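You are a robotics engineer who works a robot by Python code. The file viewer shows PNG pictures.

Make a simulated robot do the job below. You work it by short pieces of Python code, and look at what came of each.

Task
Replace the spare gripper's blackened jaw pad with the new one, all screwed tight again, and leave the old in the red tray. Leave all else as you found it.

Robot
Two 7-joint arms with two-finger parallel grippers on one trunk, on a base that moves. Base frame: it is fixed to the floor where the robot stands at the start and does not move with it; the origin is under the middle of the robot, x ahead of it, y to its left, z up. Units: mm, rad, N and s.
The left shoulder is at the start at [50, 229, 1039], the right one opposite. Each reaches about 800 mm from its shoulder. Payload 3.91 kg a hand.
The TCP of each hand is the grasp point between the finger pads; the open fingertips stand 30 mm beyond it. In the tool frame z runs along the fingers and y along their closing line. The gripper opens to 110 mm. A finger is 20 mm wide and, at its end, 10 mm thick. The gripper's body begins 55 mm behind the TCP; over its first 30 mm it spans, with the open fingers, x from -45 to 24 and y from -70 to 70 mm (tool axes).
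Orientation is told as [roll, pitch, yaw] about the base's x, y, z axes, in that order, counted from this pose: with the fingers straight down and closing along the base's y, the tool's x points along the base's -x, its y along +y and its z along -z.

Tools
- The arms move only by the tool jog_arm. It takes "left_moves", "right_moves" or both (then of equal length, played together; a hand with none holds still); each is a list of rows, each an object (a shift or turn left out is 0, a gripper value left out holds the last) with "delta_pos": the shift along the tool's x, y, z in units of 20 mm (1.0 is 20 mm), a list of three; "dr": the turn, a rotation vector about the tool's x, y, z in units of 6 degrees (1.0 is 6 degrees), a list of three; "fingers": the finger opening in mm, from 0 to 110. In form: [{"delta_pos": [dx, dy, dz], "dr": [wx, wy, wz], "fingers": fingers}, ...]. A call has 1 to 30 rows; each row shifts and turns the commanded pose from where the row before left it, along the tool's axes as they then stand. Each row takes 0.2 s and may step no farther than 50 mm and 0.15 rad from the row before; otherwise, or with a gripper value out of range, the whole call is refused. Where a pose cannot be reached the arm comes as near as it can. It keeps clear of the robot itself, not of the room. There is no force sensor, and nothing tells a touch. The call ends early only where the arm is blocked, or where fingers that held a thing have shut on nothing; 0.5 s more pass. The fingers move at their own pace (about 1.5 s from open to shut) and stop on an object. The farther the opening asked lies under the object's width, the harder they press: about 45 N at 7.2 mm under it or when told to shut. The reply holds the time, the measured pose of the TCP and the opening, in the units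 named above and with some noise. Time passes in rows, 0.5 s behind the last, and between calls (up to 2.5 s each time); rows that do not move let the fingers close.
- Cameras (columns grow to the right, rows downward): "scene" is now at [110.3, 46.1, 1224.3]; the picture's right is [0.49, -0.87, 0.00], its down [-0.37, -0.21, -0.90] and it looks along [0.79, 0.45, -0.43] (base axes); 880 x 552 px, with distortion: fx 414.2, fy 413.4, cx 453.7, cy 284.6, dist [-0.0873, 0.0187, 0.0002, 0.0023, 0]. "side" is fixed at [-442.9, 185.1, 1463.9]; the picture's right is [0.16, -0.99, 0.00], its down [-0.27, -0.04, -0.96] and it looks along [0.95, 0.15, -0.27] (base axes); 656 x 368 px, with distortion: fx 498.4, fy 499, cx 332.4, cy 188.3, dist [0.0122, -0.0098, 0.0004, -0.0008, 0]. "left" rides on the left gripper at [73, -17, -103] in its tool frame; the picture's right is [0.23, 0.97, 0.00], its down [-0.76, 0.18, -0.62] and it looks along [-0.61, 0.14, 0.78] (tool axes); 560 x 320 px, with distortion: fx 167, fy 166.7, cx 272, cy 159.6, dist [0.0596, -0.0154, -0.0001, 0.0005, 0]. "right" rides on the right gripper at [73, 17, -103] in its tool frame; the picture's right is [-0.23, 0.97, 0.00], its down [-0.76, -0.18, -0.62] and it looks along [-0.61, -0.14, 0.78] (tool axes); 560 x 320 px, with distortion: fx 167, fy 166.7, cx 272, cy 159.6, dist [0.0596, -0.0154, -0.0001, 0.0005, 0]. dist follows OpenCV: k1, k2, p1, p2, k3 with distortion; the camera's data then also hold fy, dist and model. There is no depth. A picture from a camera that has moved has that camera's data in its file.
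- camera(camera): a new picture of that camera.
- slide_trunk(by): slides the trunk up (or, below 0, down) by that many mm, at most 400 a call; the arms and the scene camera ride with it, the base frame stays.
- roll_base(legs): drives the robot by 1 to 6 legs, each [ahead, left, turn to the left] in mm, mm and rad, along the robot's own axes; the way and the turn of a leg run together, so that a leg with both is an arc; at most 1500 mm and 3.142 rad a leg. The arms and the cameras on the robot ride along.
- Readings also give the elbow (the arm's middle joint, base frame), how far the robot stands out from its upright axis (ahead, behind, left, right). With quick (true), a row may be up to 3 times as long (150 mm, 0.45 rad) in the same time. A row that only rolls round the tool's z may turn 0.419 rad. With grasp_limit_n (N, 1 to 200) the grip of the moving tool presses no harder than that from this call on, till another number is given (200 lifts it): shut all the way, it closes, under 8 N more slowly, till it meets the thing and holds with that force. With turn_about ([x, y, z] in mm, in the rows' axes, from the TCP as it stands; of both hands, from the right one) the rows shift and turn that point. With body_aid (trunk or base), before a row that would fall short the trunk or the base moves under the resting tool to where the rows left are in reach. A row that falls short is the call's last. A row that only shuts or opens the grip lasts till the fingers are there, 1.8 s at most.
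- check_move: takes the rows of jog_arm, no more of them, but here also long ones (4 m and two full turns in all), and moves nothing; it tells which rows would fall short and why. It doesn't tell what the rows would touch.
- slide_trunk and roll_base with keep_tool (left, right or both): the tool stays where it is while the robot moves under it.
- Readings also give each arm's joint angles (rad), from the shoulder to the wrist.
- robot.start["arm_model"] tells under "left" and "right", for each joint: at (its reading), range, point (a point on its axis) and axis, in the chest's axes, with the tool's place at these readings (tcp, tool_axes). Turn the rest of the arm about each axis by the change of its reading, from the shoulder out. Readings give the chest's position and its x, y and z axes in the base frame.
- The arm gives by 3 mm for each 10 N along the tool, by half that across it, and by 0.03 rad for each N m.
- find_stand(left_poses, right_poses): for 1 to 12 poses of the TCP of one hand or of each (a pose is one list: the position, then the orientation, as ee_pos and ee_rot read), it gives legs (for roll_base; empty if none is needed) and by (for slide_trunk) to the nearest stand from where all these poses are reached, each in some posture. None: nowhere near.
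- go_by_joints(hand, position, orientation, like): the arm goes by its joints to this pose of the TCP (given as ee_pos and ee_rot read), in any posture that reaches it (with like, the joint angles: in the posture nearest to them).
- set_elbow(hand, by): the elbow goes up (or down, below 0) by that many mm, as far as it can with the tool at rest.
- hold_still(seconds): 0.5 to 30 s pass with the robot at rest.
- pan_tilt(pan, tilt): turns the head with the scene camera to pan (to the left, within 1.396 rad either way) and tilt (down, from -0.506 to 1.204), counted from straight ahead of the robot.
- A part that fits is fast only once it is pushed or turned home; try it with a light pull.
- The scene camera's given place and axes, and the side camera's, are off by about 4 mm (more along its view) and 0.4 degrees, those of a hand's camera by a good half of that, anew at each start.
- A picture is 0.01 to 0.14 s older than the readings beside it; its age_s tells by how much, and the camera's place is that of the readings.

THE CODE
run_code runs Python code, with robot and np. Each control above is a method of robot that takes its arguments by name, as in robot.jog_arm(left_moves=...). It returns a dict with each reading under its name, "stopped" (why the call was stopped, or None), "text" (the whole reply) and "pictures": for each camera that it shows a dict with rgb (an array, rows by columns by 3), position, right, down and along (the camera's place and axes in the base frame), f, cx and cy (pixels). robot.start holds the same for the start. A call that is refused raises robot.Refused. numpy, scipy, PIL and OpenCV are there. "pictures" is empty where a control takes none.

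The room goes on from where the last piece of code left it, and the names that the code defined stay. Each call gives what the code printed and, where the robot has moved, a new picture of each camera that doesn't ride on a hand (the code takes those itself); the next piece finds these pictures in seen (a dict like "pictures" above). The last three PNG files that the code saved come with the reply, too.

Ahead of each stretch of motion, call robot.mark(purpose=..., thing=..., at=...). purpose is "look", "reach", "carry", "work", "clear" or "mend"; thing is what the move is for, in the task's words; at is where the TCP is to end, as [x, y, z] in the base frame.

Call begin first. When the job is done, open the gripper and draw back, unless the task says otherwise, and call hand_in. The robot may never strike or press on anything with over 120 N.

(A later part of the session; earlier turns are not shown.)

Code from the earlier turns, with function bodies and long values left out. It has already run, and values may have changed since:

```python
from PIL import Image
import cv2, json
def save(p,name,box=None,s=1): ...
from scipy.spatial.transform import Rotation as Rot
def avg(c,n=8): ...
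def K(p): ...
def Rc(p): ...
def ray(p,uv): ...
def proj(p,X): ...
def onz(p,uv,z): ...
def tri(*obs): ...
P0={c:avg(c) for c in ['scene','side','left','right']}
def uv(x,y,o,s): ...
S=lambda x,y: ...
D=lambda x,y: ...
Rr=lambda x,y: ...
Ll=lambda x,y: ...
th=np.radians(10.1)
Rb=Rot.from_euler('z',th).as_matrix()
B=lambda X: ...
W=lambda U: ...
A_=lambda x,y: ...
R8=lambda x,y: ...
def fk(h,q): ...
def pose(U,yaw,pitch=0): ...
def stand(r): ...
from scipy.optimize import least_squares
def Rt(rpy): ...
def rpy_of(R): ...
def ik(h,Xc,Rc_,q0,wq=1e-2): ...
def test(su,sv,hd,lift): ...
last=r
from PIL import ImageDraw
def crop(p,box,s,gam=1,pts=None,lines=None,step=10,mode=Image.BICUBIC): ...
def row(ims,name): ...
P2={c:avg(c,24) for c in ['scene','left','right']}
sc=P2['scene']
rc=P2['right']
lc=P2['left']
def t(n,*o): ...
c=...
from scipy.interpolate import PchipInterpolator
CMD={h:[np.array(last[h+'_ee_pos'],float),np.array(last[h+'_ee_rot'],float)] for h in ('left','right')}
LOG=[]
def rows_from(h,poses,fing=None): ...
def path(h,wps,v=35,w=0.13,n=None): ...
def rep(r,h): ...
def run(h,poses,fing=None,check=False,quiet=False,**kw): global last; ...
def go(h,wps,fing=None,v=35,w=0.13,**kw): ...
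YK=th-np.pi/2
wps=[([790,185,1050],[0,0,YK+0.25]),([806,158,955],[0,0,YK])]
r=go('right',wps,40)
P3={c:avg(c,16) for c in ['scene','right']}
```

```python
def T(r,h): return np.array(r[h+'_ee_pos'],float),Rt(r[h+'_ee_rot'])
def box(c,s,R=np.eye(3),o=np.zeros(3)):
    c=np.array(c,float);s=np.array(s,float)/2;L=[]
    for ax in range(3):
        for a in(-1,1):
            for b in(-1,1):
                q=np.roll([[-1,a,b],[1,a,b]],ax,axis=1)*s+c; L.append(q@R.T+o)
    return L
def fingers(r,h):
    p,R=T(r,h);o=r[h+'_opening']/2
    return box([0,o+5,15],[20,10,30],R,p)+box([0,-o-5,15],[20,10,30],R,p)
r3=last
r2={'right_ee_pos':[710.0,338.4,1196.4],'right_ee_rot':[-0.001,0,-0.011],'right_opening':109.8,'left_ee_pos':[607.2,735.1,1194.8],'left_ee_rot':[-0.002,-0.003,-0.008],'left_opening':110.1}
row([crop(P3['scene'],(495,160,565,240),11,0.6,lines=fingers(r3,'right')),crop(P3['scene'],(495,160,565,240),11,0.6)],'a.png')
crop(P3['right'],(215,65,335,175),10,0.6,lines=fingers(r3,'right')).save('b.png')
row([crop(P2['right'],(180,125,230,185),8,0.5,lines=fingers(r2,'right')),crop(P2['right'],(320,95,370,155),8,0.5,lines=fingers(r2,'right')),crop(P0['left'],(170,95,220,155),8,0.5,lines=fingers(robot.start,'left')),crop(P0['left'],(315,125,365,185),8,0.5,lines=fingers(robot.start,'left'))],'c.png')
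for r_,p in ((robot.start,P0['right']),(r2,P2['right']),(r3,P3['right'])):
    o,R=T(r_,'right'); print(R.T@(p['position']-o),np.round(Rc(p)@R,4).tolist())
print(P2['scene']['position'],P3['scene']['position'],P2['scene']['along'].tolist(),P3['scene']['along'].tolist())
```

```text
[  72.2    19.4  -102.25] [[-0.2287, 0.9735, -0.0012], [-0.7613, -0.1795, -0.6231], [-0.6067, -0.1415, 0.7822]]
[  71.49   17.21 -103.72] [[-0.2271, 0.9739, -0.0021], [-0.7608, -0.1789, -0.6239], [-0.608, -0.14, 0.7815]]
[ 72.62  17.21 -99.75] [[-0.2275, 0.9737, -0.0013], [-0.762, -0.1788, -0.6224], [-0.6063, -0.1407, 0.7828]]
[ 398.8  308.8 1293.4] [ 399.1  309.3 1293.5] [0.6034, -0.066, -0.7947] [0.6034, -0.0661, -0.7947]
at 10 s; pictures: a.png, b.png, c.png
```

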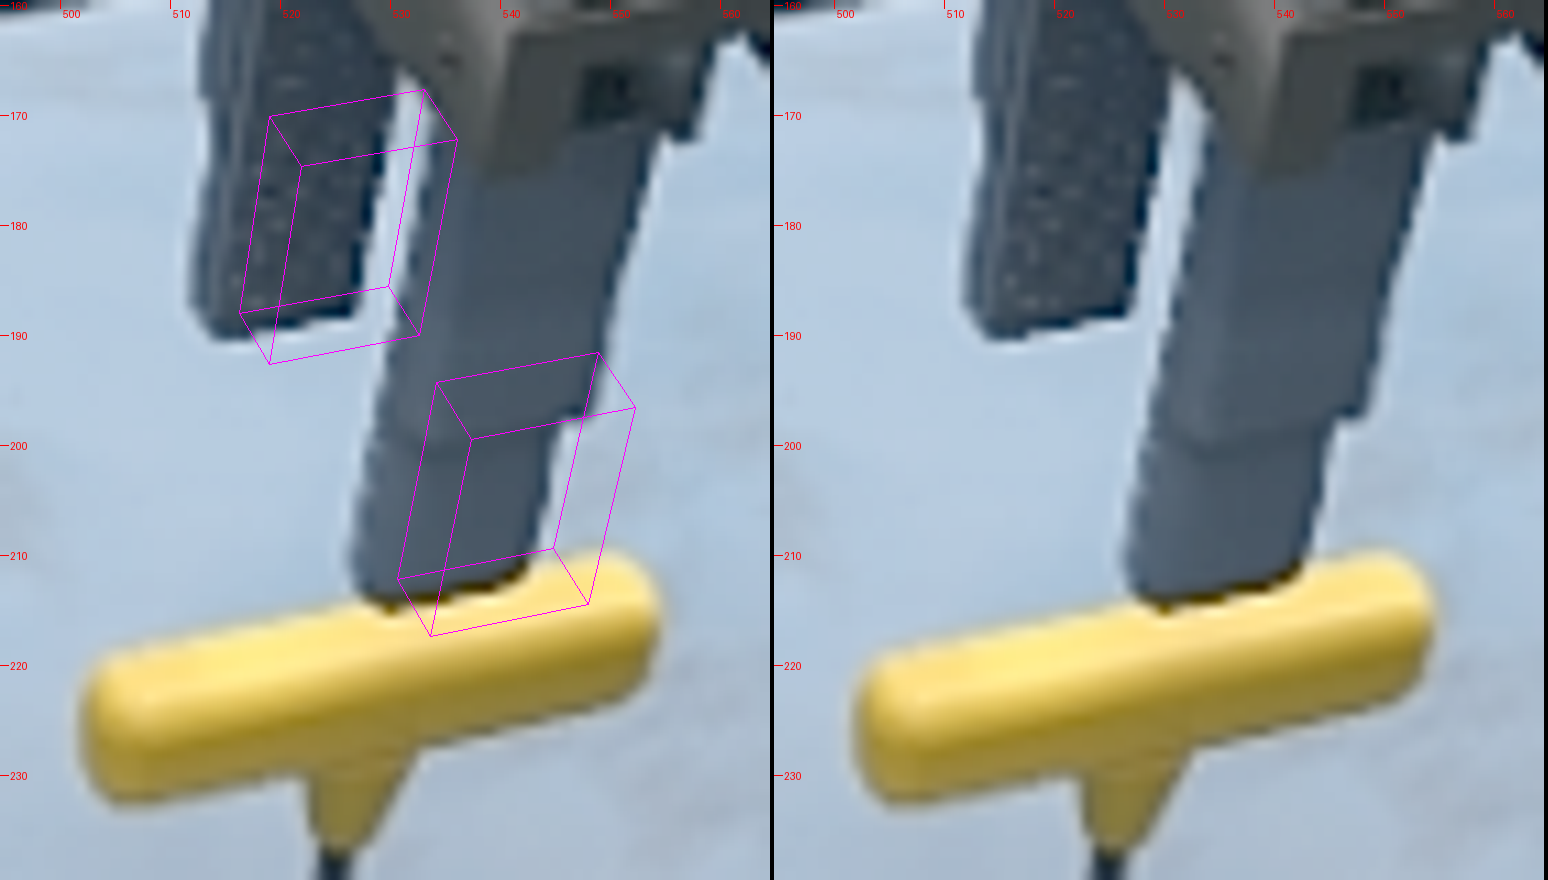

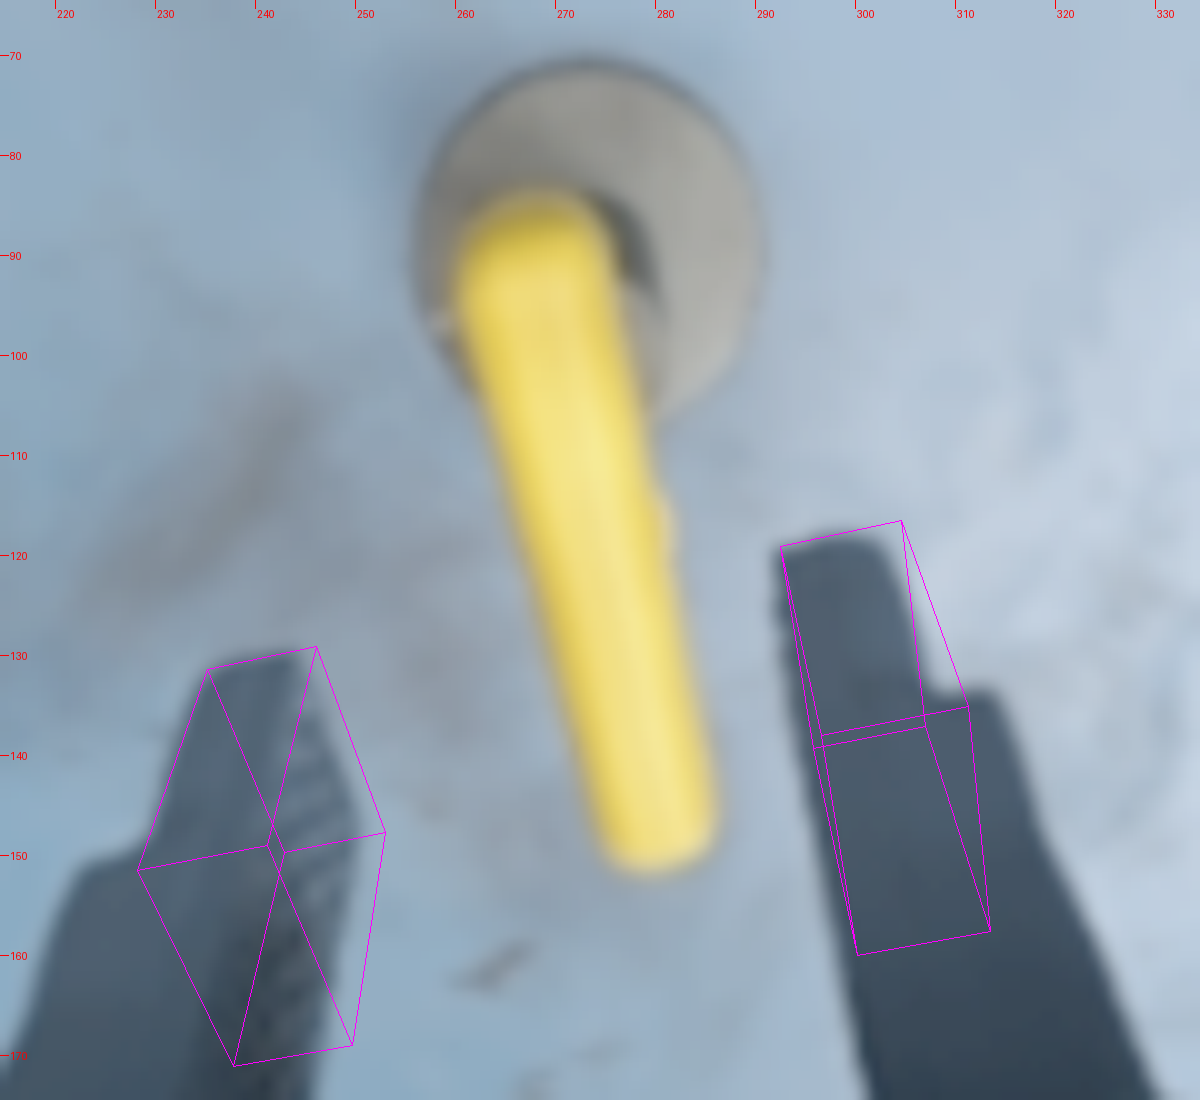

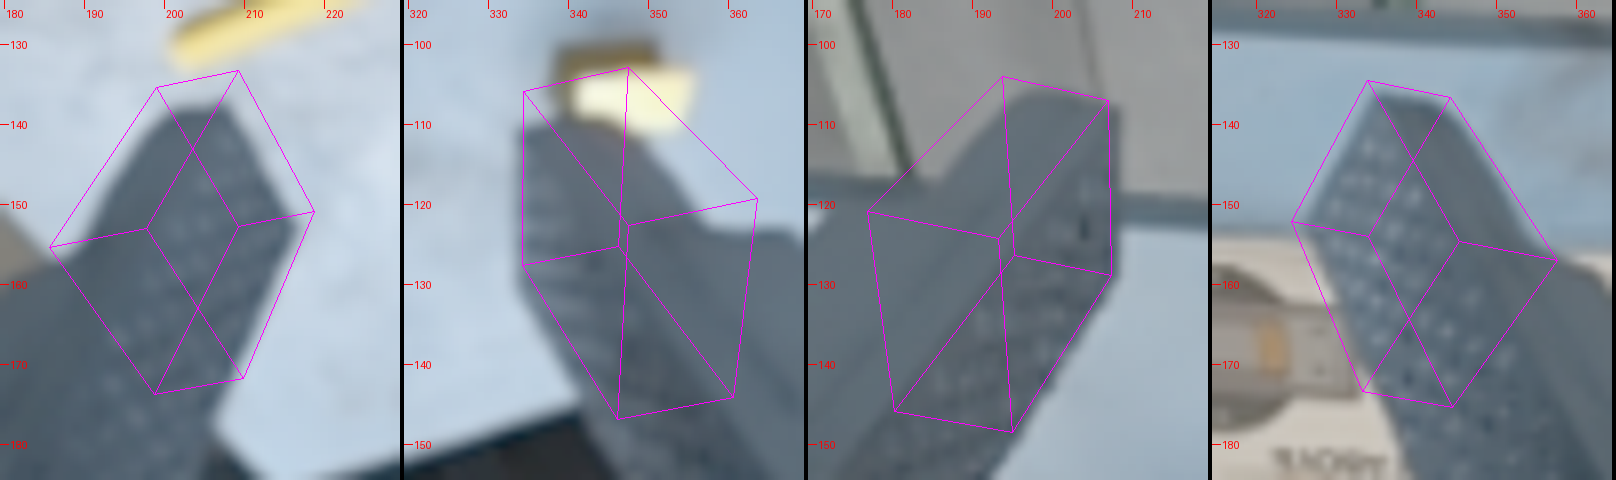

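```python
def rect(p,z,x0,x1,y0,y1,res=1.0,R=np.eye(3),o=np.zeros(3)):
    xs=np.arange(x1,x0,-res);ys=np.arange(y1,y0,-res)
    X,Y=np.meshgrid(xs,ys,indexing='ij');Q=np.c_[X.ravel(),Y.ravel(),np.full(X.size,z)]@R.T+o
    q=proj(p,Q); Yc=(Q-p['position'])@Rc(p).T; q[(Yc[:,2]<1)|(np.hypot(Yc[:,0],Yc[:,1])>1.8*Yc[:,2])]=-100
    q=q.reshape(X.shape+(2,)).astype(np.float32)
    return cv2.remap(p['rgb'],q[...,0],q[...,1],cv2.INTER_CUBIC)
ims=[rect(p,778,520,1170,-150,650,1.5) for p in (P3['scene'],P2['right'],P3['right'])]
row([Image.fromarray(i) for i in ims],'a.png')
def feat(a):
    a=a.astype(np.float32);g=np.log(a[...,2]+10)
    return cv2.GaussianBlur(g,(0,0),1.5)-cv2.GaussianBlur(g,(0,0),7)
row([Image.fromarray(np.clip(128+feat(i)*1200,0,255).astype(np.uint8)).convert('RGB') for i in ims],'b.png')
```

```text
at 10 s; pictures: a.png, b.png
```

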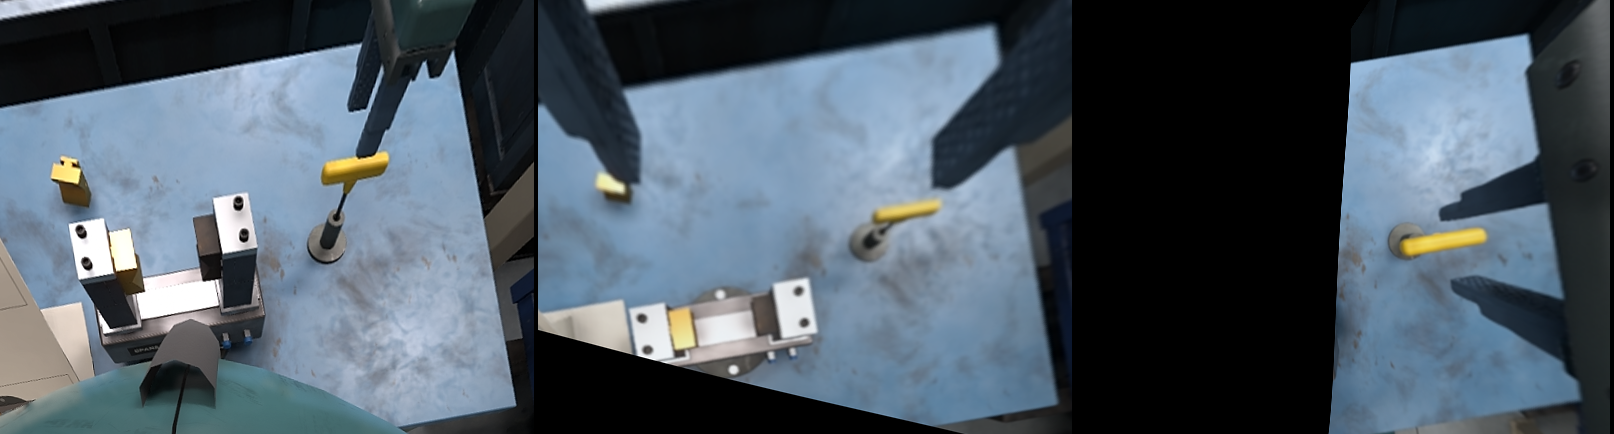

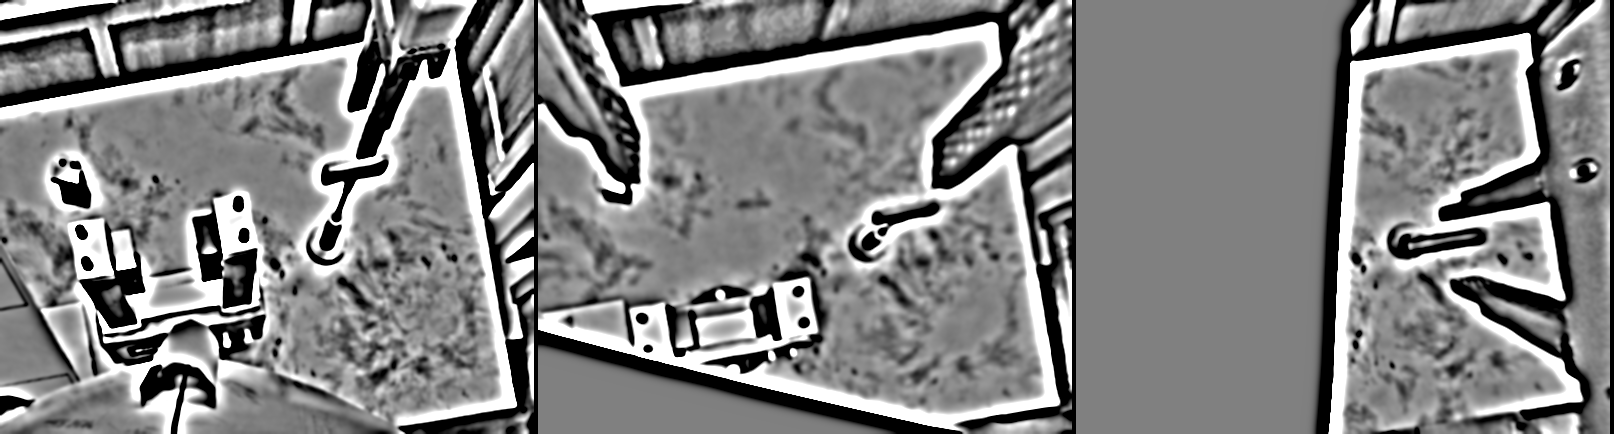

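```python
GX=(520,1170,-150,900);RES=1.5
def bench_feat(p,z,handcam=None):
    a=rect(p,z,*GX,RES); f=a.astype(np.float32)
    m=((f[...,2]-f[...,0]>8)&(f[...,2]>105)).astype(np.uint8)
    m=cv2.morphologyEx(m,cv2.MORPH_CLOSE,np.ones((11,11)))
    m[(f[...,2]<70)|((f[...,0]-f[...,2])>50)]=0
    xs=np.arange(GX[1],GX[0],-RES);ys=np.arange(GX[3],GX[2],-RES);X,Y=np.meshgrid(xs,ys,indexing='ij')
    U=X*np.cos(th)+Y*np.sin(th);V=-X*np.sin(th)+Y*np.cos(th)
    m[(U<545)|(U>1095)|(V<-210)|(V>830)]=0
    m=cv2.erode(m,np.ones((7,7))).astype(np.float32)
    g=np.log(f[...,2]+10)
    bl=lambda s:cv2.GaussianBlur(g*m,(0,0),s)/(cv2.GaussianBlur(m,(0,0),s)+1e-6)
    return ((bl(1.7)-bl(7))*m).astype(np.float32),m,X,Y
def bench_match(pa,pb,z,hw=14,sr=12):
    fa,ma,X,Y=bench_feat(pa,z);fb,mb,_,_=bench_feat(pb,z);out=[]
    for i in range(hw+sr,fa.shape[0]-hw-sr,20):
        for j in range(hw+sr,fa.shape[1]-hw-sr,20):
            w=(slice(i-hw,i+hw+1),slice(j-hw,j+hw+1))
            if ma[w].mean()<0.97 or mb[w].mean()<0.9 or fa[w].std()<0.008: continue
            c=cv2.matchTemplate(fb[i-hw-sr:i+hw+sr+1,j-hw-sr:j+hw+sr+1],fa[w],cv2.TM_CCOEFF_NORMED)
            a,b=np.unravel_index(c.argmax(),c.shape)
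            if c[a,b]<0.8 or min(a,b)==0 or max(a,b)==2*sr: continue
            da=a-sr+0.5*(c[a-1,b]-c[a+1,b])/(c[a-1,b]-2*c[a,b]+c[a+1,b]);db=b-sr+0.5*(c[a,b-1]-c[a,b+1])/(c[a,b-1]-2*c[a,b]+c[a,b+1])
            out.append((proj(pa,[X[i,j],Y[i,j],z])[0],proj(pb,[X[i,j]-da*RES,Y[i,j]-db*RES,z])[0]))
    return np.array(out).reshape(-1,2,2)
def corr(p,c,dw=None):
    R=Rc(p);u,_,vt=np.linalg.svd(R);R=u@vt
    q=dict(p);q['position']=p['position']+R.T@c[:3];R2=Rot.from_rotvec(c[3:6]/1000).as_matrix()@R
    if dw is not None: q['position']=q['position']+dw[:3];R2=R2@Rot.from_rotvec(dw[3:]/1000).as_matrix().T
    q['right'],q['down'],q['along']=R2;return q
def onzs(p,q,z):
    x=cv2.undistortPointsIter(np.array(q,float).reshape(-1,1,2),K(p),np.array(p['dist'],float),None,None,(3,30,1e-9))[:,0]
    d=np.c_[x,np.ones(len(x))]@Rc(p); return p['position']+d*((z-p['position'][2])/d[:,2])[:,None]
def toolcam(h):
    s=1 if h=='right' else -1
    q=dict(P0[h]);q['position']=np.array([73,17*s,-103.]);M=np.array([[-0.2275*s,0.9737,0],[-0.7613,-0.1785*s,-0.6232],[-0.607,-0.1415*s,0.782]]);u,_,vt=np.linalg.svd(M);q['right'],q['down'],q['along']=u@vt;return q
TC={h:toolcam(h) for h in('left','right')}
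def tcp_cam(p,h):
    R=Rc(p).T@Rc(TC[h]);u,_,vt=np.linalg.svd(R);R=u@vt;return p['position']-R@TC[h]['position'],R
V={'s2':('scene',P2['scene']),'r2':('right',P2['right']),'r3':('right',P3['right']),'l2':('left',P2['left'])}
BM={k:bench_match(P2['scene'],V[k][1],778) for k in('r2','r3','l2')};print({k:len(v) for k,v in BM.items()})
OB={'sn':{'s2':(440.1,272.0),'r2':(237.5,57.9)},'sf':{'s2':(432.5,250.5),'r2':(246.6,76.5)},'ln':{'s2':(289.3,306.7),'r2':(328.2,7.3)},'lf':{'s2':(287.8,282.7),'r2':(332.3,32.3)},
'hb':{'s2':(518.3,270.9),'r2':(222.9,109.5),'r3':(273.2,89.6)}}
FO={'right':[((10,-54.9,30),(207.7,136.6)),((-10,-54.9,30),(216.5,152.8)),((10,54.9,30),(334.3,110)),((-10,54.9,30),(333.5,130)),((10,-20.2,30),(243.7,129.4)),((-10,-20.2,30),(250.5,148)),((10,20.2,30),(291.8,119))],
'left':[((10,-55,30),(208.3,107.8)),((-10,-55,30),(208.3,128.7)),((10,55,30),(334.3,135.8)),((-10,55,30),(326,152.5))]}
SF=[('r3','right',(0,20.2,30),(520.2,189.3)),('r3','right',(0,-30,30),(535.8,213.7))]
def ba(show=True):
    names=list(V);pn=list(OB)
    X0=np.array([tri(*[(V[k][1],q) for k,q in OB[n].items()])[0] for n in pn])
    def unpack(x):
        C={'scene':x[:6],'right':x[6:12],'left':x[12:18]};z=x[18];dv=x[19:19+6*len(names)].reshape(-1,6);X=x[19+6*len(names):].reshape(-1,3)
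        return C,z,dv,X,{k:corr(V[k][1],C[V[k][0]],dv[i]) for i,k in enumerate(names)}
    def f(x,parts=False):
        C,z,dv,X,cam=unpack(x);r={}
        r['prior']=np.r_[C['scene']/[3,3,5,6,6,6],C['right']/[1.6,1.6,2.5,3.5,3.5,3.5],C['left']/[1.6,1.6,2.5,3.5,3.5,3.5],(dv/SIG).ravel()]
        for k,m in BM.items():
            if len(m): r[k]=(proj(cam[k],onzs(cam['s2'],m[:,0],z))-m[:,1]).ravel()/0.4
        for i,n in enumerate(pn): r[n]=np.concatenate([proj(cam[k],X[i])[0]-q for k,q in OB[n].items()])/0.25
        for h in FO: r['f'+h]=(proj(corr(TC[h],C[h]),[a for a,b in FO[h]])-[b for a,b in FO[h]]).ravel()/0.7
        for j,(k,h,a,q) in enumerate(SF):
            o,R=tcp_cam(corr(V[k][1],np.zeros(6),dv[names.index(k)]),h); r['SF%d'%j]=(proj(cam['s2'],o+R@a)[0]-q)/0.5
        return r if parts else np.concatenate(list(r.values()))
    s=least_squares(f,np.r_[np.zeros(18),778,np.zeros(6*len(names)),X0.ravel()],loss='soft_l1',f_scale=2,diff_step=None)
    C,z,dv,X,cam=unpack(s.x)
    if show:
        print(C,'z',z);print(dict(zip(names,dv)));print(dict(zip(pn,X)));print({k:round(float(np.sqrt((v**2).mean())),2) for k,v in f(s.x,True).items()})
    return C,z,cam,dict(zip(pn,X))
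SIG=np.array([.5,.5,.5,1,1,1])
CAL,ZB,CAM,PT=ba()
print(tcp_cam(P3['right'],'right'))
```

```text
{'r2': 86, 'r3': 39, 'l2': 39}
{'scene': array([ 2.22,  1.13, -2.15,  6.51, -5.06, -5.29]), 'right': array([ 1.5 , -1.24,  0.57, -0.66, -3.41,  1.35]), 'left': array([-0.51, -0.28,  1.55,  2.01, -1.46,  2.3 ])} z 756.1538035105093
{'s2': array([-0.04, -0.05, -0.  , -0.  ,  0.16, -0.19]), 'r2': array([-0.2 , -0.35, -0.33, -0.22,  0.46, -3.3 ]), 'r3': array([ 0.01,  0.36,  0.2 , -0.1 , -0.16,  3.9 ]), 'l2': array([ 0.24,  0.04,  0.12,  0.11, -0.32,  0.19])}
{'sn': array([669.33, 288.95, 953.85]), 'sf': array([700.76, 294.38, 953.56]), 'ln': array([642.52, 444.  , 954.01]), 'lf': array([673.76, 449.55, 953.92]), 'hb': array([811.  , 151.11, 761.15])}
{'prior': 0.93, 'r2': 0.5, 'r3': 1.39, 'l2': 0.52, 'sn': 0.13, 'sf': 0.08, 'ln': 0.17, 'lf': 0.34, 'hb': 1.8, 'fright': 1.24, 'fleft': 0.71, 'SF0': 0.6, 'SF1': 1.11}
(array([806.78, 160.18, 952.77]), array([[-0.17,  0.99,  0.  ],
       [ 0.99,  0.17,  0.  ],
       [ 0.  ,  0.  , -1.  ]]))
at 10 s; pictures: none, as the robot has not moved
```

```python
def rematch(keys=None):
    for k in (keys or [k for k in V if k!='s2']):
        c=CAM.get(k) or corr(V[k][1],CAL[V[k][0]])
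        BM[k]=bench_match(CAM['s2'],c,ZB,sr=6)
    print({k:len(v) for k,v in BM.items()})
rematch();SIG=np.array([1,1,1,3,3,3.])
CAL,ZB,CAM,PT=ba()
def yellow_c(p,box):
    a=p['rgb'][box[1]:box[3],box[0]:box[2]].astype(np.float32); a=cv2.resize(a,None,fx=8,fy=8,interpolation=cv2.INTER_CUBIC)
    m=(a[...,0]-a[...,2]>25).astype(np.uint8); cs,_=cv2.findContours(m,cv2.RETR_EXTERNAL,cv2.CHAIN_APPROX_NONE); c=max(cs,key=len)[:,0]
    return (c+.5)/8-.5+box[:2]
hL=t('hL',(CAM['s2'],(505.3,225.6)),(CAM['r2'],(223.7,121.8)),(CAM['r3'],(268.3,90.5)))
hR=t('hR',(CAM['s2'],(550.3,216.6)),(CAM['r2'],(203,130.6)),(CAM['r3'],(280.2,147.7)))
print((hL+hR)/2,np.arctan2(*(hL-hR)[1::-1])-np.pi/2)
t('holder top',(CAM['s2'],(521.8,252.8)),(CAM['r2'],(219.4,115.5)))
H=(hL+hR)/2
L=box([0,0,0],[16,82,18],Rb,H)+[np.array([H,H-[0,0,125]])]
row([crop(CAM['s2'],(490,200,565,295),8,lines=L),crop(CAM['r2'],(190,90,245,145),8,lines=L),crop(CAM['r3'],(245,65,305,160),8,lines=L)],'c.png')
```

```text
{'r2': 86, 'r3': 41, 'l2': 33}
{'scene': array([ 2.49,  1.22, -1.31,  4.78, -2.77, -4.53]), 'right': array([ 1.39, -1.28,  0.59, -0.23, -4.27,  0.43]), 'left': array([-0.53, -0.27,  1.61,  1.48, -1.23,  1.05])} z 756.90168911599
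{'s2': array([-0.16, -0.24, -0.04,  0.23,  1.11, -1.28]), 'r2': array([-0.15, -0.62, -0.65,  0.29,  0.39, -3.42]), 'r3': array([-0.25,  1.14,  0.48,  0.6 , -0.08,  4.66]), 'l2': array([ 0.59, -0.16,  0.19,  1.  , -1.8 ,  0.5 ])}
{'sn': array([669.55, 289.2 , 953.83]), 'sf': array([700.93, 294.63, 953.56]), 'ln': array([642.81, 444.11, 953.93]), 'lf': array([674.05, 449.68, 953.84]), 'hb': array([811.  , 152.04, 761.72])}
{'prior': 0.57, 'r2': 0.6, 'r3': 1.21, 'l2': 0.61, 'sn': 0.12, 'sf': 0.06, 'ln': 0.11, 'lf': 0.35, 'hb': 1.84, 'fright': 1.24, 'fleft': 0.71, 'SF0': 0.5, 'SF1': 1.16}
hL [806.18 184.46 875.85] [0.8, 1.5, 0.7]
hR [817.27 115.68 876.25] [1.1, 0.3, 1.3]
[811.73 150.07 876.05] 0.15988964573199804
holder top [810.87 150.99 807.5 ] [0.3, 0.3]
at 10 s; pictures: c.png
```

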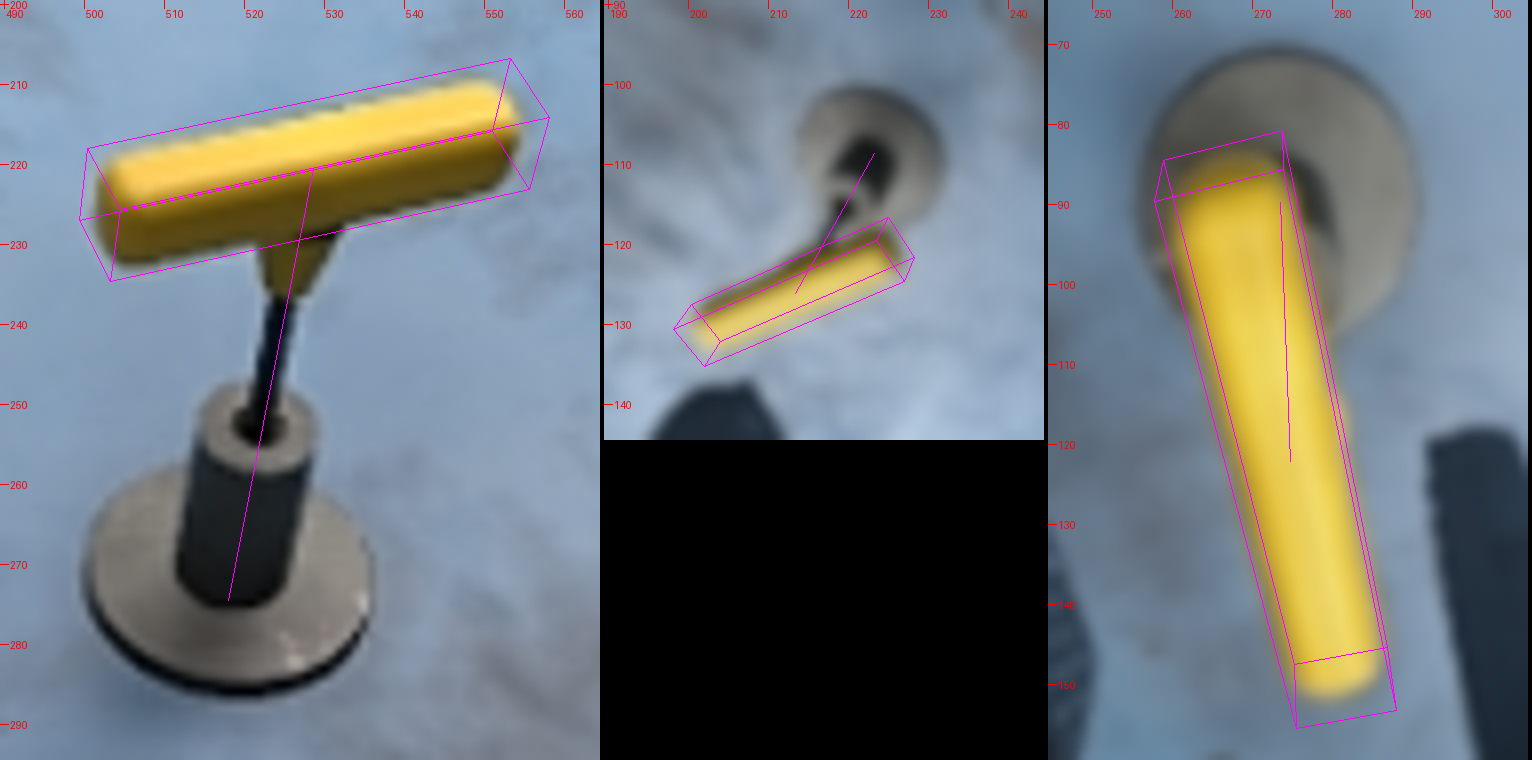

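```python
def corr(p,c,dw=None):
    R=Rc(p);u,_,vt=np.linalg.svd(R);R=u@vt
    q=dict(p);q['position']=p['position']+R.T@c[:3];R2=Rot.from_rotvec(c[3:6]/1000).as_matrix()@R
    if dw is not None: q['position']=q['position']+dw[:3];R2=R2@Rot.from_rotvec(dw[3:]/1000).as_matrix().T
    q['right'],q['down'],q['along']=R2
    if len(c)>6:
        q['f']=p['f']*(1+c[6]/1000);q['fy']=p['fy']*(1+c[6]/1000+c[10]/1000);q['cx']=p['cx']+c[7];q['cy']=p['cy']+c[8];q['dist']=p['dist']+np.array([c[9]/1000,0,0,0,0])
    return q
NC=11
def ba(show=True):
    names=list(V);pn=list(OB)
    X0=np.array([tri(*[(V[k][1],q) for k,q in OB[n].items()])[0] for n in pn])
    def unpack(x):
        C={'scene':x[:NC],'right':x[NC:2*NC],'left':x[2*NC:3*NC]};o=3*NC;z=x[o];dv=x[o+1:o+1+6*len(names)].reshape(-1,6);X=x[o+1+6*len(names):].reshape(-1,3)
        return C,z,dv,X,{k:corr(V[k][1],C[V[k][0]],dv[i]) for i,k in enumerate(names)}
    def f(x,parts=False):
        C,z,dv,X,cam=unpack(x);r={}
        r['prior']=np.r_[C['scene']/np.r_[3,3,5,6,6,6,IP],C['right']/np.r_[1.6,1.6,2.5,3.5,3.5,3.5,IP],C['left']/np.r_[1.6,1.6,2.5,3.5,3.5,3.5,IP],(dv/SIG).ravel()]
        for k,m in BM.items():
            if len(m): r[k]=(proj(cam[k],onzs(cam['s2'],m[:,0],z))-m[:,1]).ravel()/0.4
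        for i,n in enumerate(pn): r[n]=np.concatenate([proj(cam[k],X[i])[0]-q for k,q in OB[n].items()])/0.25
        for h in FO: r['f'+h]=(proj(corr(TC[h],C[h]),[a for a,b in FO[h]])-[b for a,b in FO[h]]).ravel()/0.7
        for j,(k,h,a,q) in enumerate(SF):
            o,R=tcp_cam(corr(V[k][1],np.zeros(6),dv[names.index(k)]),h); r['SF%d'%j]=(proj(cam['s2'],o+R@a)[0]-q)/0.5
        return r if parts else np.concatenate(list(r.values()))
    s=least_squares(f,np.r_[np.zeros(3*NC),757,np.zeros(6*len(names)),X0.ravel()],loss='soft_l1',f_scale=2)
    C,z,dv,X,cam=unpack(s.x); global RESID,DV; RESID=f(s.x,True); DV=dict(zip(names,dv))
    if show:
        print(C,'z',z);print(DV);print(dict(zip(pn,X)));print({k:round(float(np.sqrt((v**2).mean())),2) for k,v in RESID.items()})
    return C,z,cam,dict(zip(pn,X))
IP=np.array([4,.7,.7,3,1.]);SIG=np.array([.5,.5,.5,1.5,1.5,1.5])
CAL,ZB,CAM,PT=ba()
print(np.c_[BM['r3'][:,1],RESID['r3'].reshape(-1,2)*.4]);print(RESID['hb']*.25,RESID['fright']*.7)
```

```text
{'scene': array([ 2.26,  1.13, -2.14,  5.87, -4.42, -5.63, -0.11, -0.1 , -0.21, -0.79, -0.78]), 'right': array([ 1.24, -1.24,  0.47, -2.12, -3.16,  0.52, -0.17, -0.32, -0.34,  1.91, -0.75]), 'left': array([-0.52, -0.68,  1.34,  1.54, -1.03,  1.03,  1.85, -0.09, -0.48, -0.4 ,  0.07])} z 755.755662679697
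{'s2': array([-0.04, -0.05, -0.  ,  0.02,  0.33, -0.41]), 'r2': array([-0.05, -0.4 , -0.33, -0.78,  0.44, -3.85]), 'r3': array([-0.01,  0.4 ,  0.28,  0.43, -0.6 ,  3.78]), 'l2': array([ 0.1 ,  0.06,  0.05,  0.39, -0.47,  0.15])}
{'sn': array([669.4 , 289.03, 953.77]), 'sf': array([700.88, 294.45, 953.46]), 'ln': array([642.8 , 444.25, 953.71]), 'lf': array([674.08, 449.79, 953.65]), 'hb': array([811.4 , 151.09, 760.52])}
{'prior': 0.67, 'r2': 0.6, 'r3': 1.18, 'l2': 0.6, 'sn': 0.11, 'sf': 0.09, 'ln': 0.29, 'lf': 0.23, 'hb': 1.86, 'fright': 1.25, 'fleft': 0.71, 'SF0': 0.58, 'SF1': 1.19}
[[406.65 142.51  -0.02  -0.22]
 [432.26  56.82  -0.13   1.44]
 [421.17  35.55   0.17  -0.71]
 [411.2   60.26  -0.41  -0.26]
 [398.53  37.02   0.12  -0.18]
 [389.9   61.91  -0.11  -0.18]
 [382.32  83.21  -0.12  -0.16]
 [364.48 131.4    0.6    0.4 ]
 [360.58 143.99   0.16   0.46]
 [376.17  39.01   0.16  -0.18]
 [369.41  63.01  -0.22   0.42]
 [354.18  40.86   0.26  -0.11]
 [291.44  45.69  -0.33   0.08]
 [288.25 169.01   0.34  -0.53]
 [270.56  47.06   0.02   0.07]
 [275.38 158.87   0.17   0.28]
 [275.92 168.57   0.08   0.41]
 [250.07  48.14   0.15   0.2 ]
 [262.37 159.39   0.04   0.31]
 [262.9  169.41   0.57   0.06]
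 [229.88  49.55   0.05  -0.16]
 [234.28  72.77  -0.26  -0.36]
 [238.37  92.98  -0.86  -0.85]
 [240.15 110.03   0.36  -0.78]
 [209.95  50.63  -0.29  -0.32]
 [215.73  73.43  -0.47  -0.2 ]
 [223.86 109.64   0.32   0.32]
 [190.54  52.23  -1.21  -1.11]
 [194.57  73.8    1.89   0.17]
 [207.36 111.54   0.44  -0.94]
 [169.29  52.12  -0.38  -0.28]
 [157.96  75.25   0.58   0.01]
 [166.81  94.77   0.44   0.04]
 [174.51 111.02   0.27   0.78]
 [181.57 126.38  -0.21   0.35]
 [187.5  139.66  -0.36   0.29]
 [192.5  151.84  -0.24  -0.07]
 [196.62 162.36   0.22   0.04]
 [165.78 126.79  -0.08   0.5 ]
 [172.39 140.11  -0.01   0.4 ]
 [183.47 163.16   0.11  -0.2 ]]
[-0.56  0.13  0.21  0.08 -0.03  0.95] [ 0.26 -0.12  0.97  1.03 -1.26 -0.28 -0.53  1.15  1.07 -0.55  1.11 -0.78 -1.45  0.12]
at 10 s; pictures: none, as the robot has not moved
```

```python
def now(h):
    p=robot.camera(camera=h)['pictures'][h]; o,R=tcp_cam(p,h); e=rpy_of(R); e[2]+=2*np.pi*np.round((CMD[h][1][2]-e[2])/(2*np.pi)); return o,e
def sync(h):
    o,e=now(h); CMD[h]=[o,e]
def rep(r,h):
    o,e=now(h); q=np.array(r[h+'_joint angles']); ch=np.array(r['chest axes']).T; pf,Rf,_=fk(h,q); pf=ch@pf+r['chest position']
    print('t',r['time_s'],h,'stop',r['stopped'],'cmd',CMD[h][0],'yaw %.3f'%CMD[h][1][2],'| cam d',o-CMD[h][0],'mrad',1000*Rot.from_matrix(Rt(e)@Rt(CMD[h][1]).T).as_rotvec(),'| read d',np.array(r[h+'_ee_pos'])-CMD[h][0],'| fk d',pf-CMD[h][0],'open',r[h+'_opening'],'q',q,'elb',np.array(r[h+'_elbow']).round(),'chest',np.array(r['chest position']))
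sync('right');print(CMD['right'][0],CMD['right'][1]*1000)
YK=0.167-np.pi/2
KEY=np.array([811.8,150.0,866])
robot.mark(purpose='reach',thing='hex key',at=KEY.tolist())
go('right',[(KEY+[0,0,50],[0,0,YK]),(KEY,None)],30,v=25)
P4={c:avg(c,12) for c in ['scene','right']}
row([crop(P4['scene'],(480,170,580,295),7,0.7),crop(P4['right'],(215,45,335,215),5,0.7)],'a.png')
```

```text
[806.78 160.18 952.77] [    1.15     2.88 -1397.85]
t 11.8 right stop None cmd [811.8 150.  866. ] yaw -1.404 | cam d [0.43 0.4  1.83] mrad [2.35 0.95 6.09] | read d [ 0.6 -2.2  3.2] | fk d [ 0.06 -0.59  2.11] open 30.4 q [ 1.56  0.56 -1.84  1.46 -1.55  1.29 -0.85] elb [ 615.  -61. 1144.] chest [ 294.7  317.1 1148.8]
at 12 s; pictures: scene, side, a.png
```

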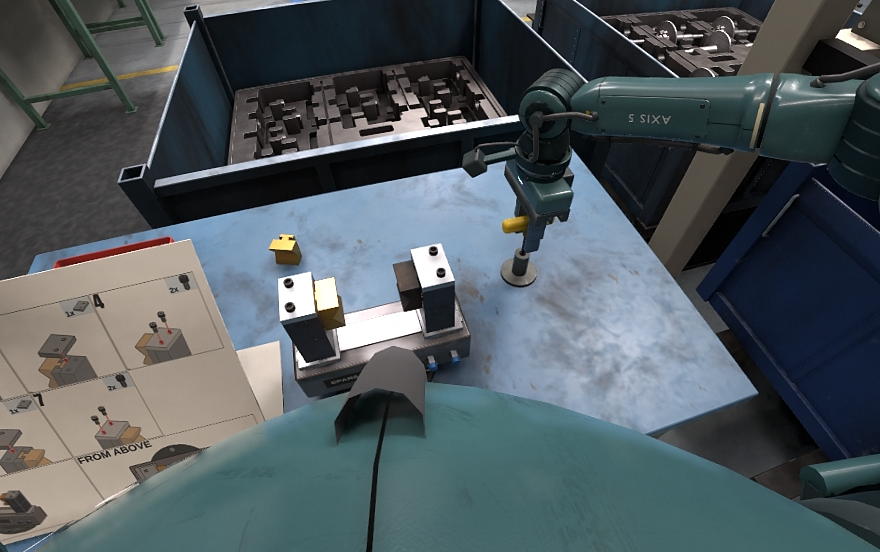

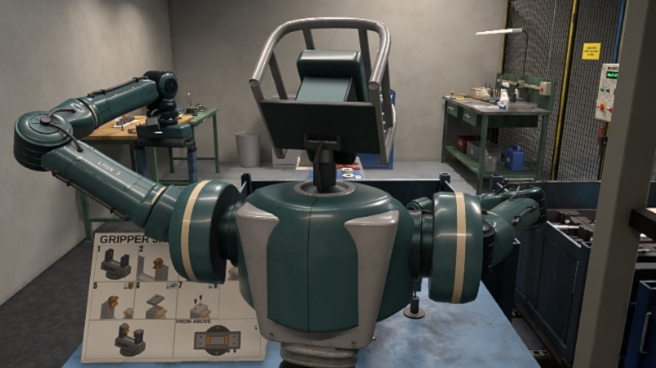

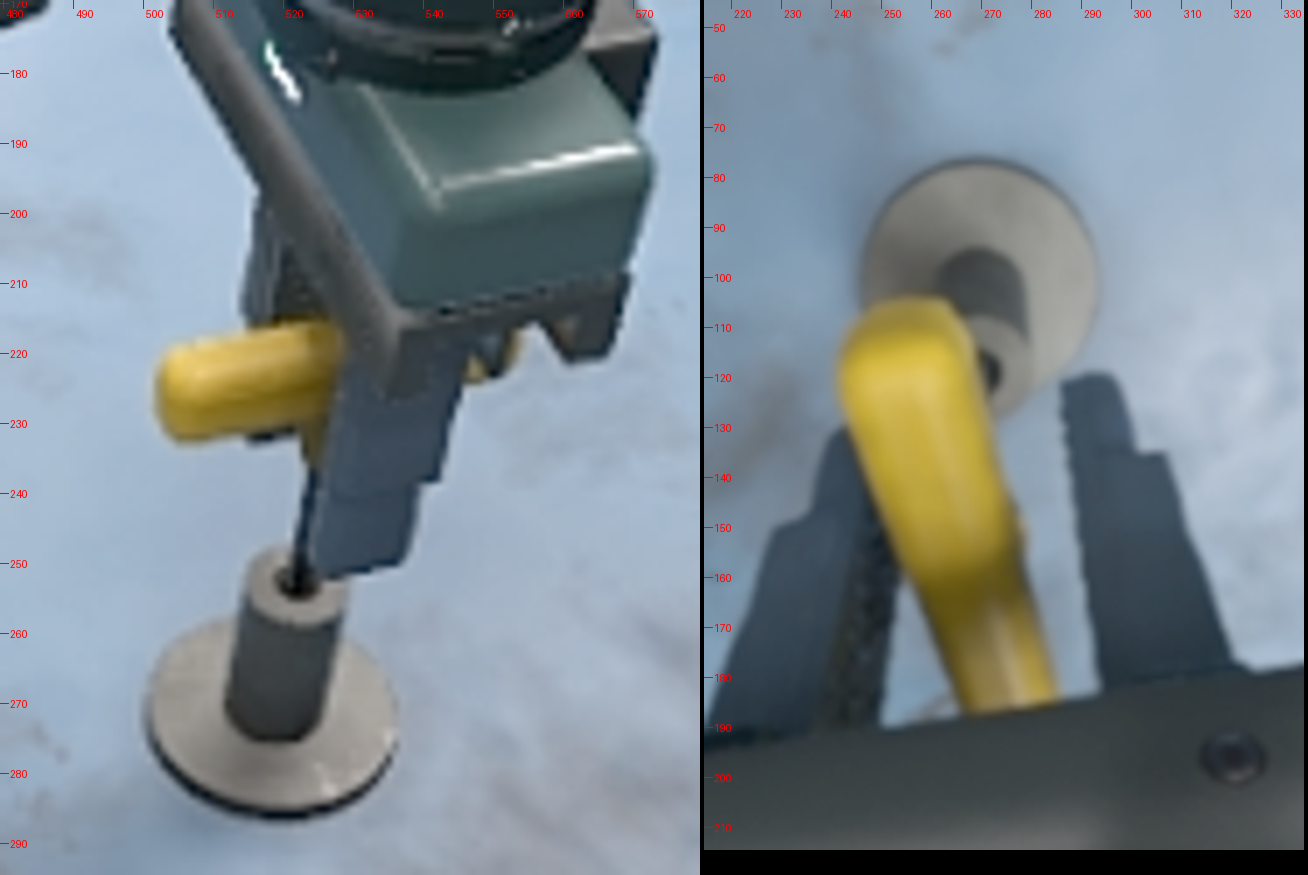

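```python
V['r4']=('right',P4['right']);OB['hb']['r4']=(269.3,101.8)
SF.append(('r4','right',(0,-25,30),(530.3,251.3)))
del OB['hb']
OB['ht']={'s2':(521.8,252.8),'r2':(219.4,115.5),'r4':(269.3,118.8)}
rematch(['r4']);CAL,ZB,CAM,PT=ba()
o,R=tcp_cam(corr(P4['right'],np.zeros(6),DV['r4']),'right');print(o)
L=[np.array([o+R@[0,0,-10],o+R@[0,0,107]])]+box([0,20,15],[20,10,30],R,o)+box([0,-20,15],[20,10,30],R,o)+box([0,0,-8],[78,14,16],R,o)
circ=lambda c,r,n=40:np.array([np.array(c)+[r*np.cos(a),r*np.sin(a),0] for a in np.linspace(0,2*np.pi,n)])
L+=[circ(o+R@[0,0,107],28.5),circ(o+R@[0,0,61],12)]
row([crop(corr(P4['scene'],CAL['scene'],DV['s2'])|{'position':CAM['s2']['position']},(480,170,580,295),8,0.7,lines=L),crop(CAM['r4'],(225,65,315,190),8,0.7,lines=L)],'a.png')
```

```text
{'r2': 86, 'r3': 41, 'l2': 33, 'r4': 34}
{'scene': array([ 2.03,  0.92, -2.42,  5.83, -4.68, -4.54,  0.09, -0.24, -0.26,  0.49, -0.52]), 'right': array([ 1.78, -1.12,  0.14, -3.38, -0.67,  0.5 , -0.64, -0.27, -0.6 ,  5.67, -1.09]), 'left': array([-0.27, -0.48,  1.34,  0.86, -0.78,  1.93,  1.82,  0.16, -0.35, -0.04,  0.04])} z 756.8667480740187
{'s2': array([-0.04, -0.05,  0.  , -0.02,  0.33, -0.38]), 'r2': array([-0.06, -0.37, -0.39, -0.28,  1.03, -1.62]), 'r3': array([-0.34,  0.44,  0.65,  0.38, -0.89,  6.01]), 'l2': array([ 0.09, -0.  ,  0.03,  0.08, -0.32,  0.24]), 'r4': array([ 0.36, -0.  , -0.22, -0.3 ,  0.92, -1.9 ])}
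{'sn': array([669.09, 289.05, 954.42]), 'sf': array([700.5 , 294.48, 954.12]), 'ln': array([642.55, 444.09, 954.05]), 'lf': array([673.73, 449.63, 954.06]), 'ht': array([811.55, 150.33, 806.17])}
{'prior': 0.78, 'r2': 0.59, 'r3': 1.19, 'l2': 0.6, 'r4': 1.82, 'sn': 0.01, 'sf': 0.18, 'ln': 0.26, 'lf': 0.31, 'ht': 0.75, 'fright': 1.34, 'fleft': 0.69, 'SF0': 0.51, 'SF1': 1.03, 'SF2': 1.06}
[812.35 150.38 867.63]
at 12 s; pictures: a.png
```

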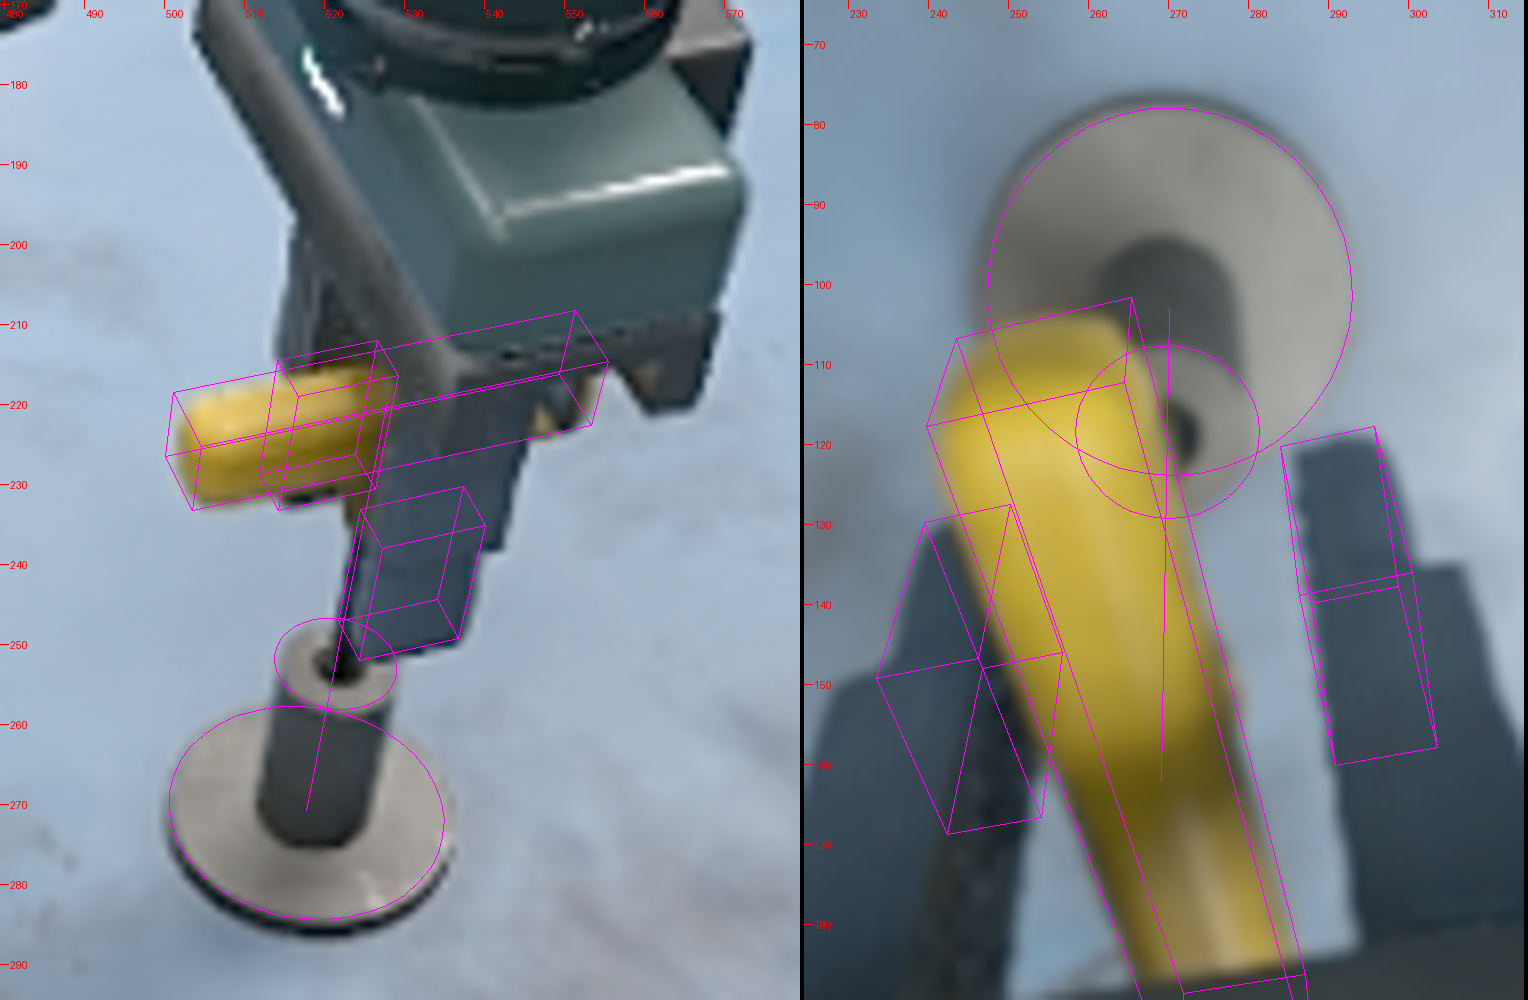

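```python
def grip(h,f,**kw):
    global last
    r=robot.jog_arm(**{h+'_moves':[{'fingers':float(f)}]},**kw); last=r; LOG.append((h,CMD[h][0].copy(),CMD[h][1].copy(),{k:v for k,v in r.items() if k!='pictures'})); rep(r,h); return r
r=grip('right',0)
P5={c:avg(c,8) for c in ['scene','right']}
row([crop(P5['scene'],(480,170,580,295),7,0.7),crop(P5['right'],(215,45,335,215),5,0.7)],'a.png')
for y in (-1.4,-3,-4.3,-4.6,0.5,1.0):
    print(y,robot.check_move(right_moves=rows_from('right',path('right',[(KEY+[0,0,70],None),([690,270,1085],[0,0,y]),([669,289,1075],[0,0,y])],n=30)))['text'])
```

```text
t 12.6 right stop None cmd [811.8 150.  866. ] yaw -1.404 | cam d [0.46 0.3  1.73] mrad [2.3  0.66 6.07] | read d [ 0.6 -2.4  3.1] | fk d [-0.35 -1.07  2.09] open 15.8 q [ 1.56  0.56 -1.84  1.46 -1.55  1.29 -0.85] elb [ 615.  -61. 1144.] chest [ 294.7  317.1 1148.8]
-1.4 every row is in reach
-3 every row is in reach
-4.3 every row is in reach
-4.6 every row is in reach
0.5 every row is in reach
1.0 every row is in reach
at 13 s; pictures: scene, side, a.png
```

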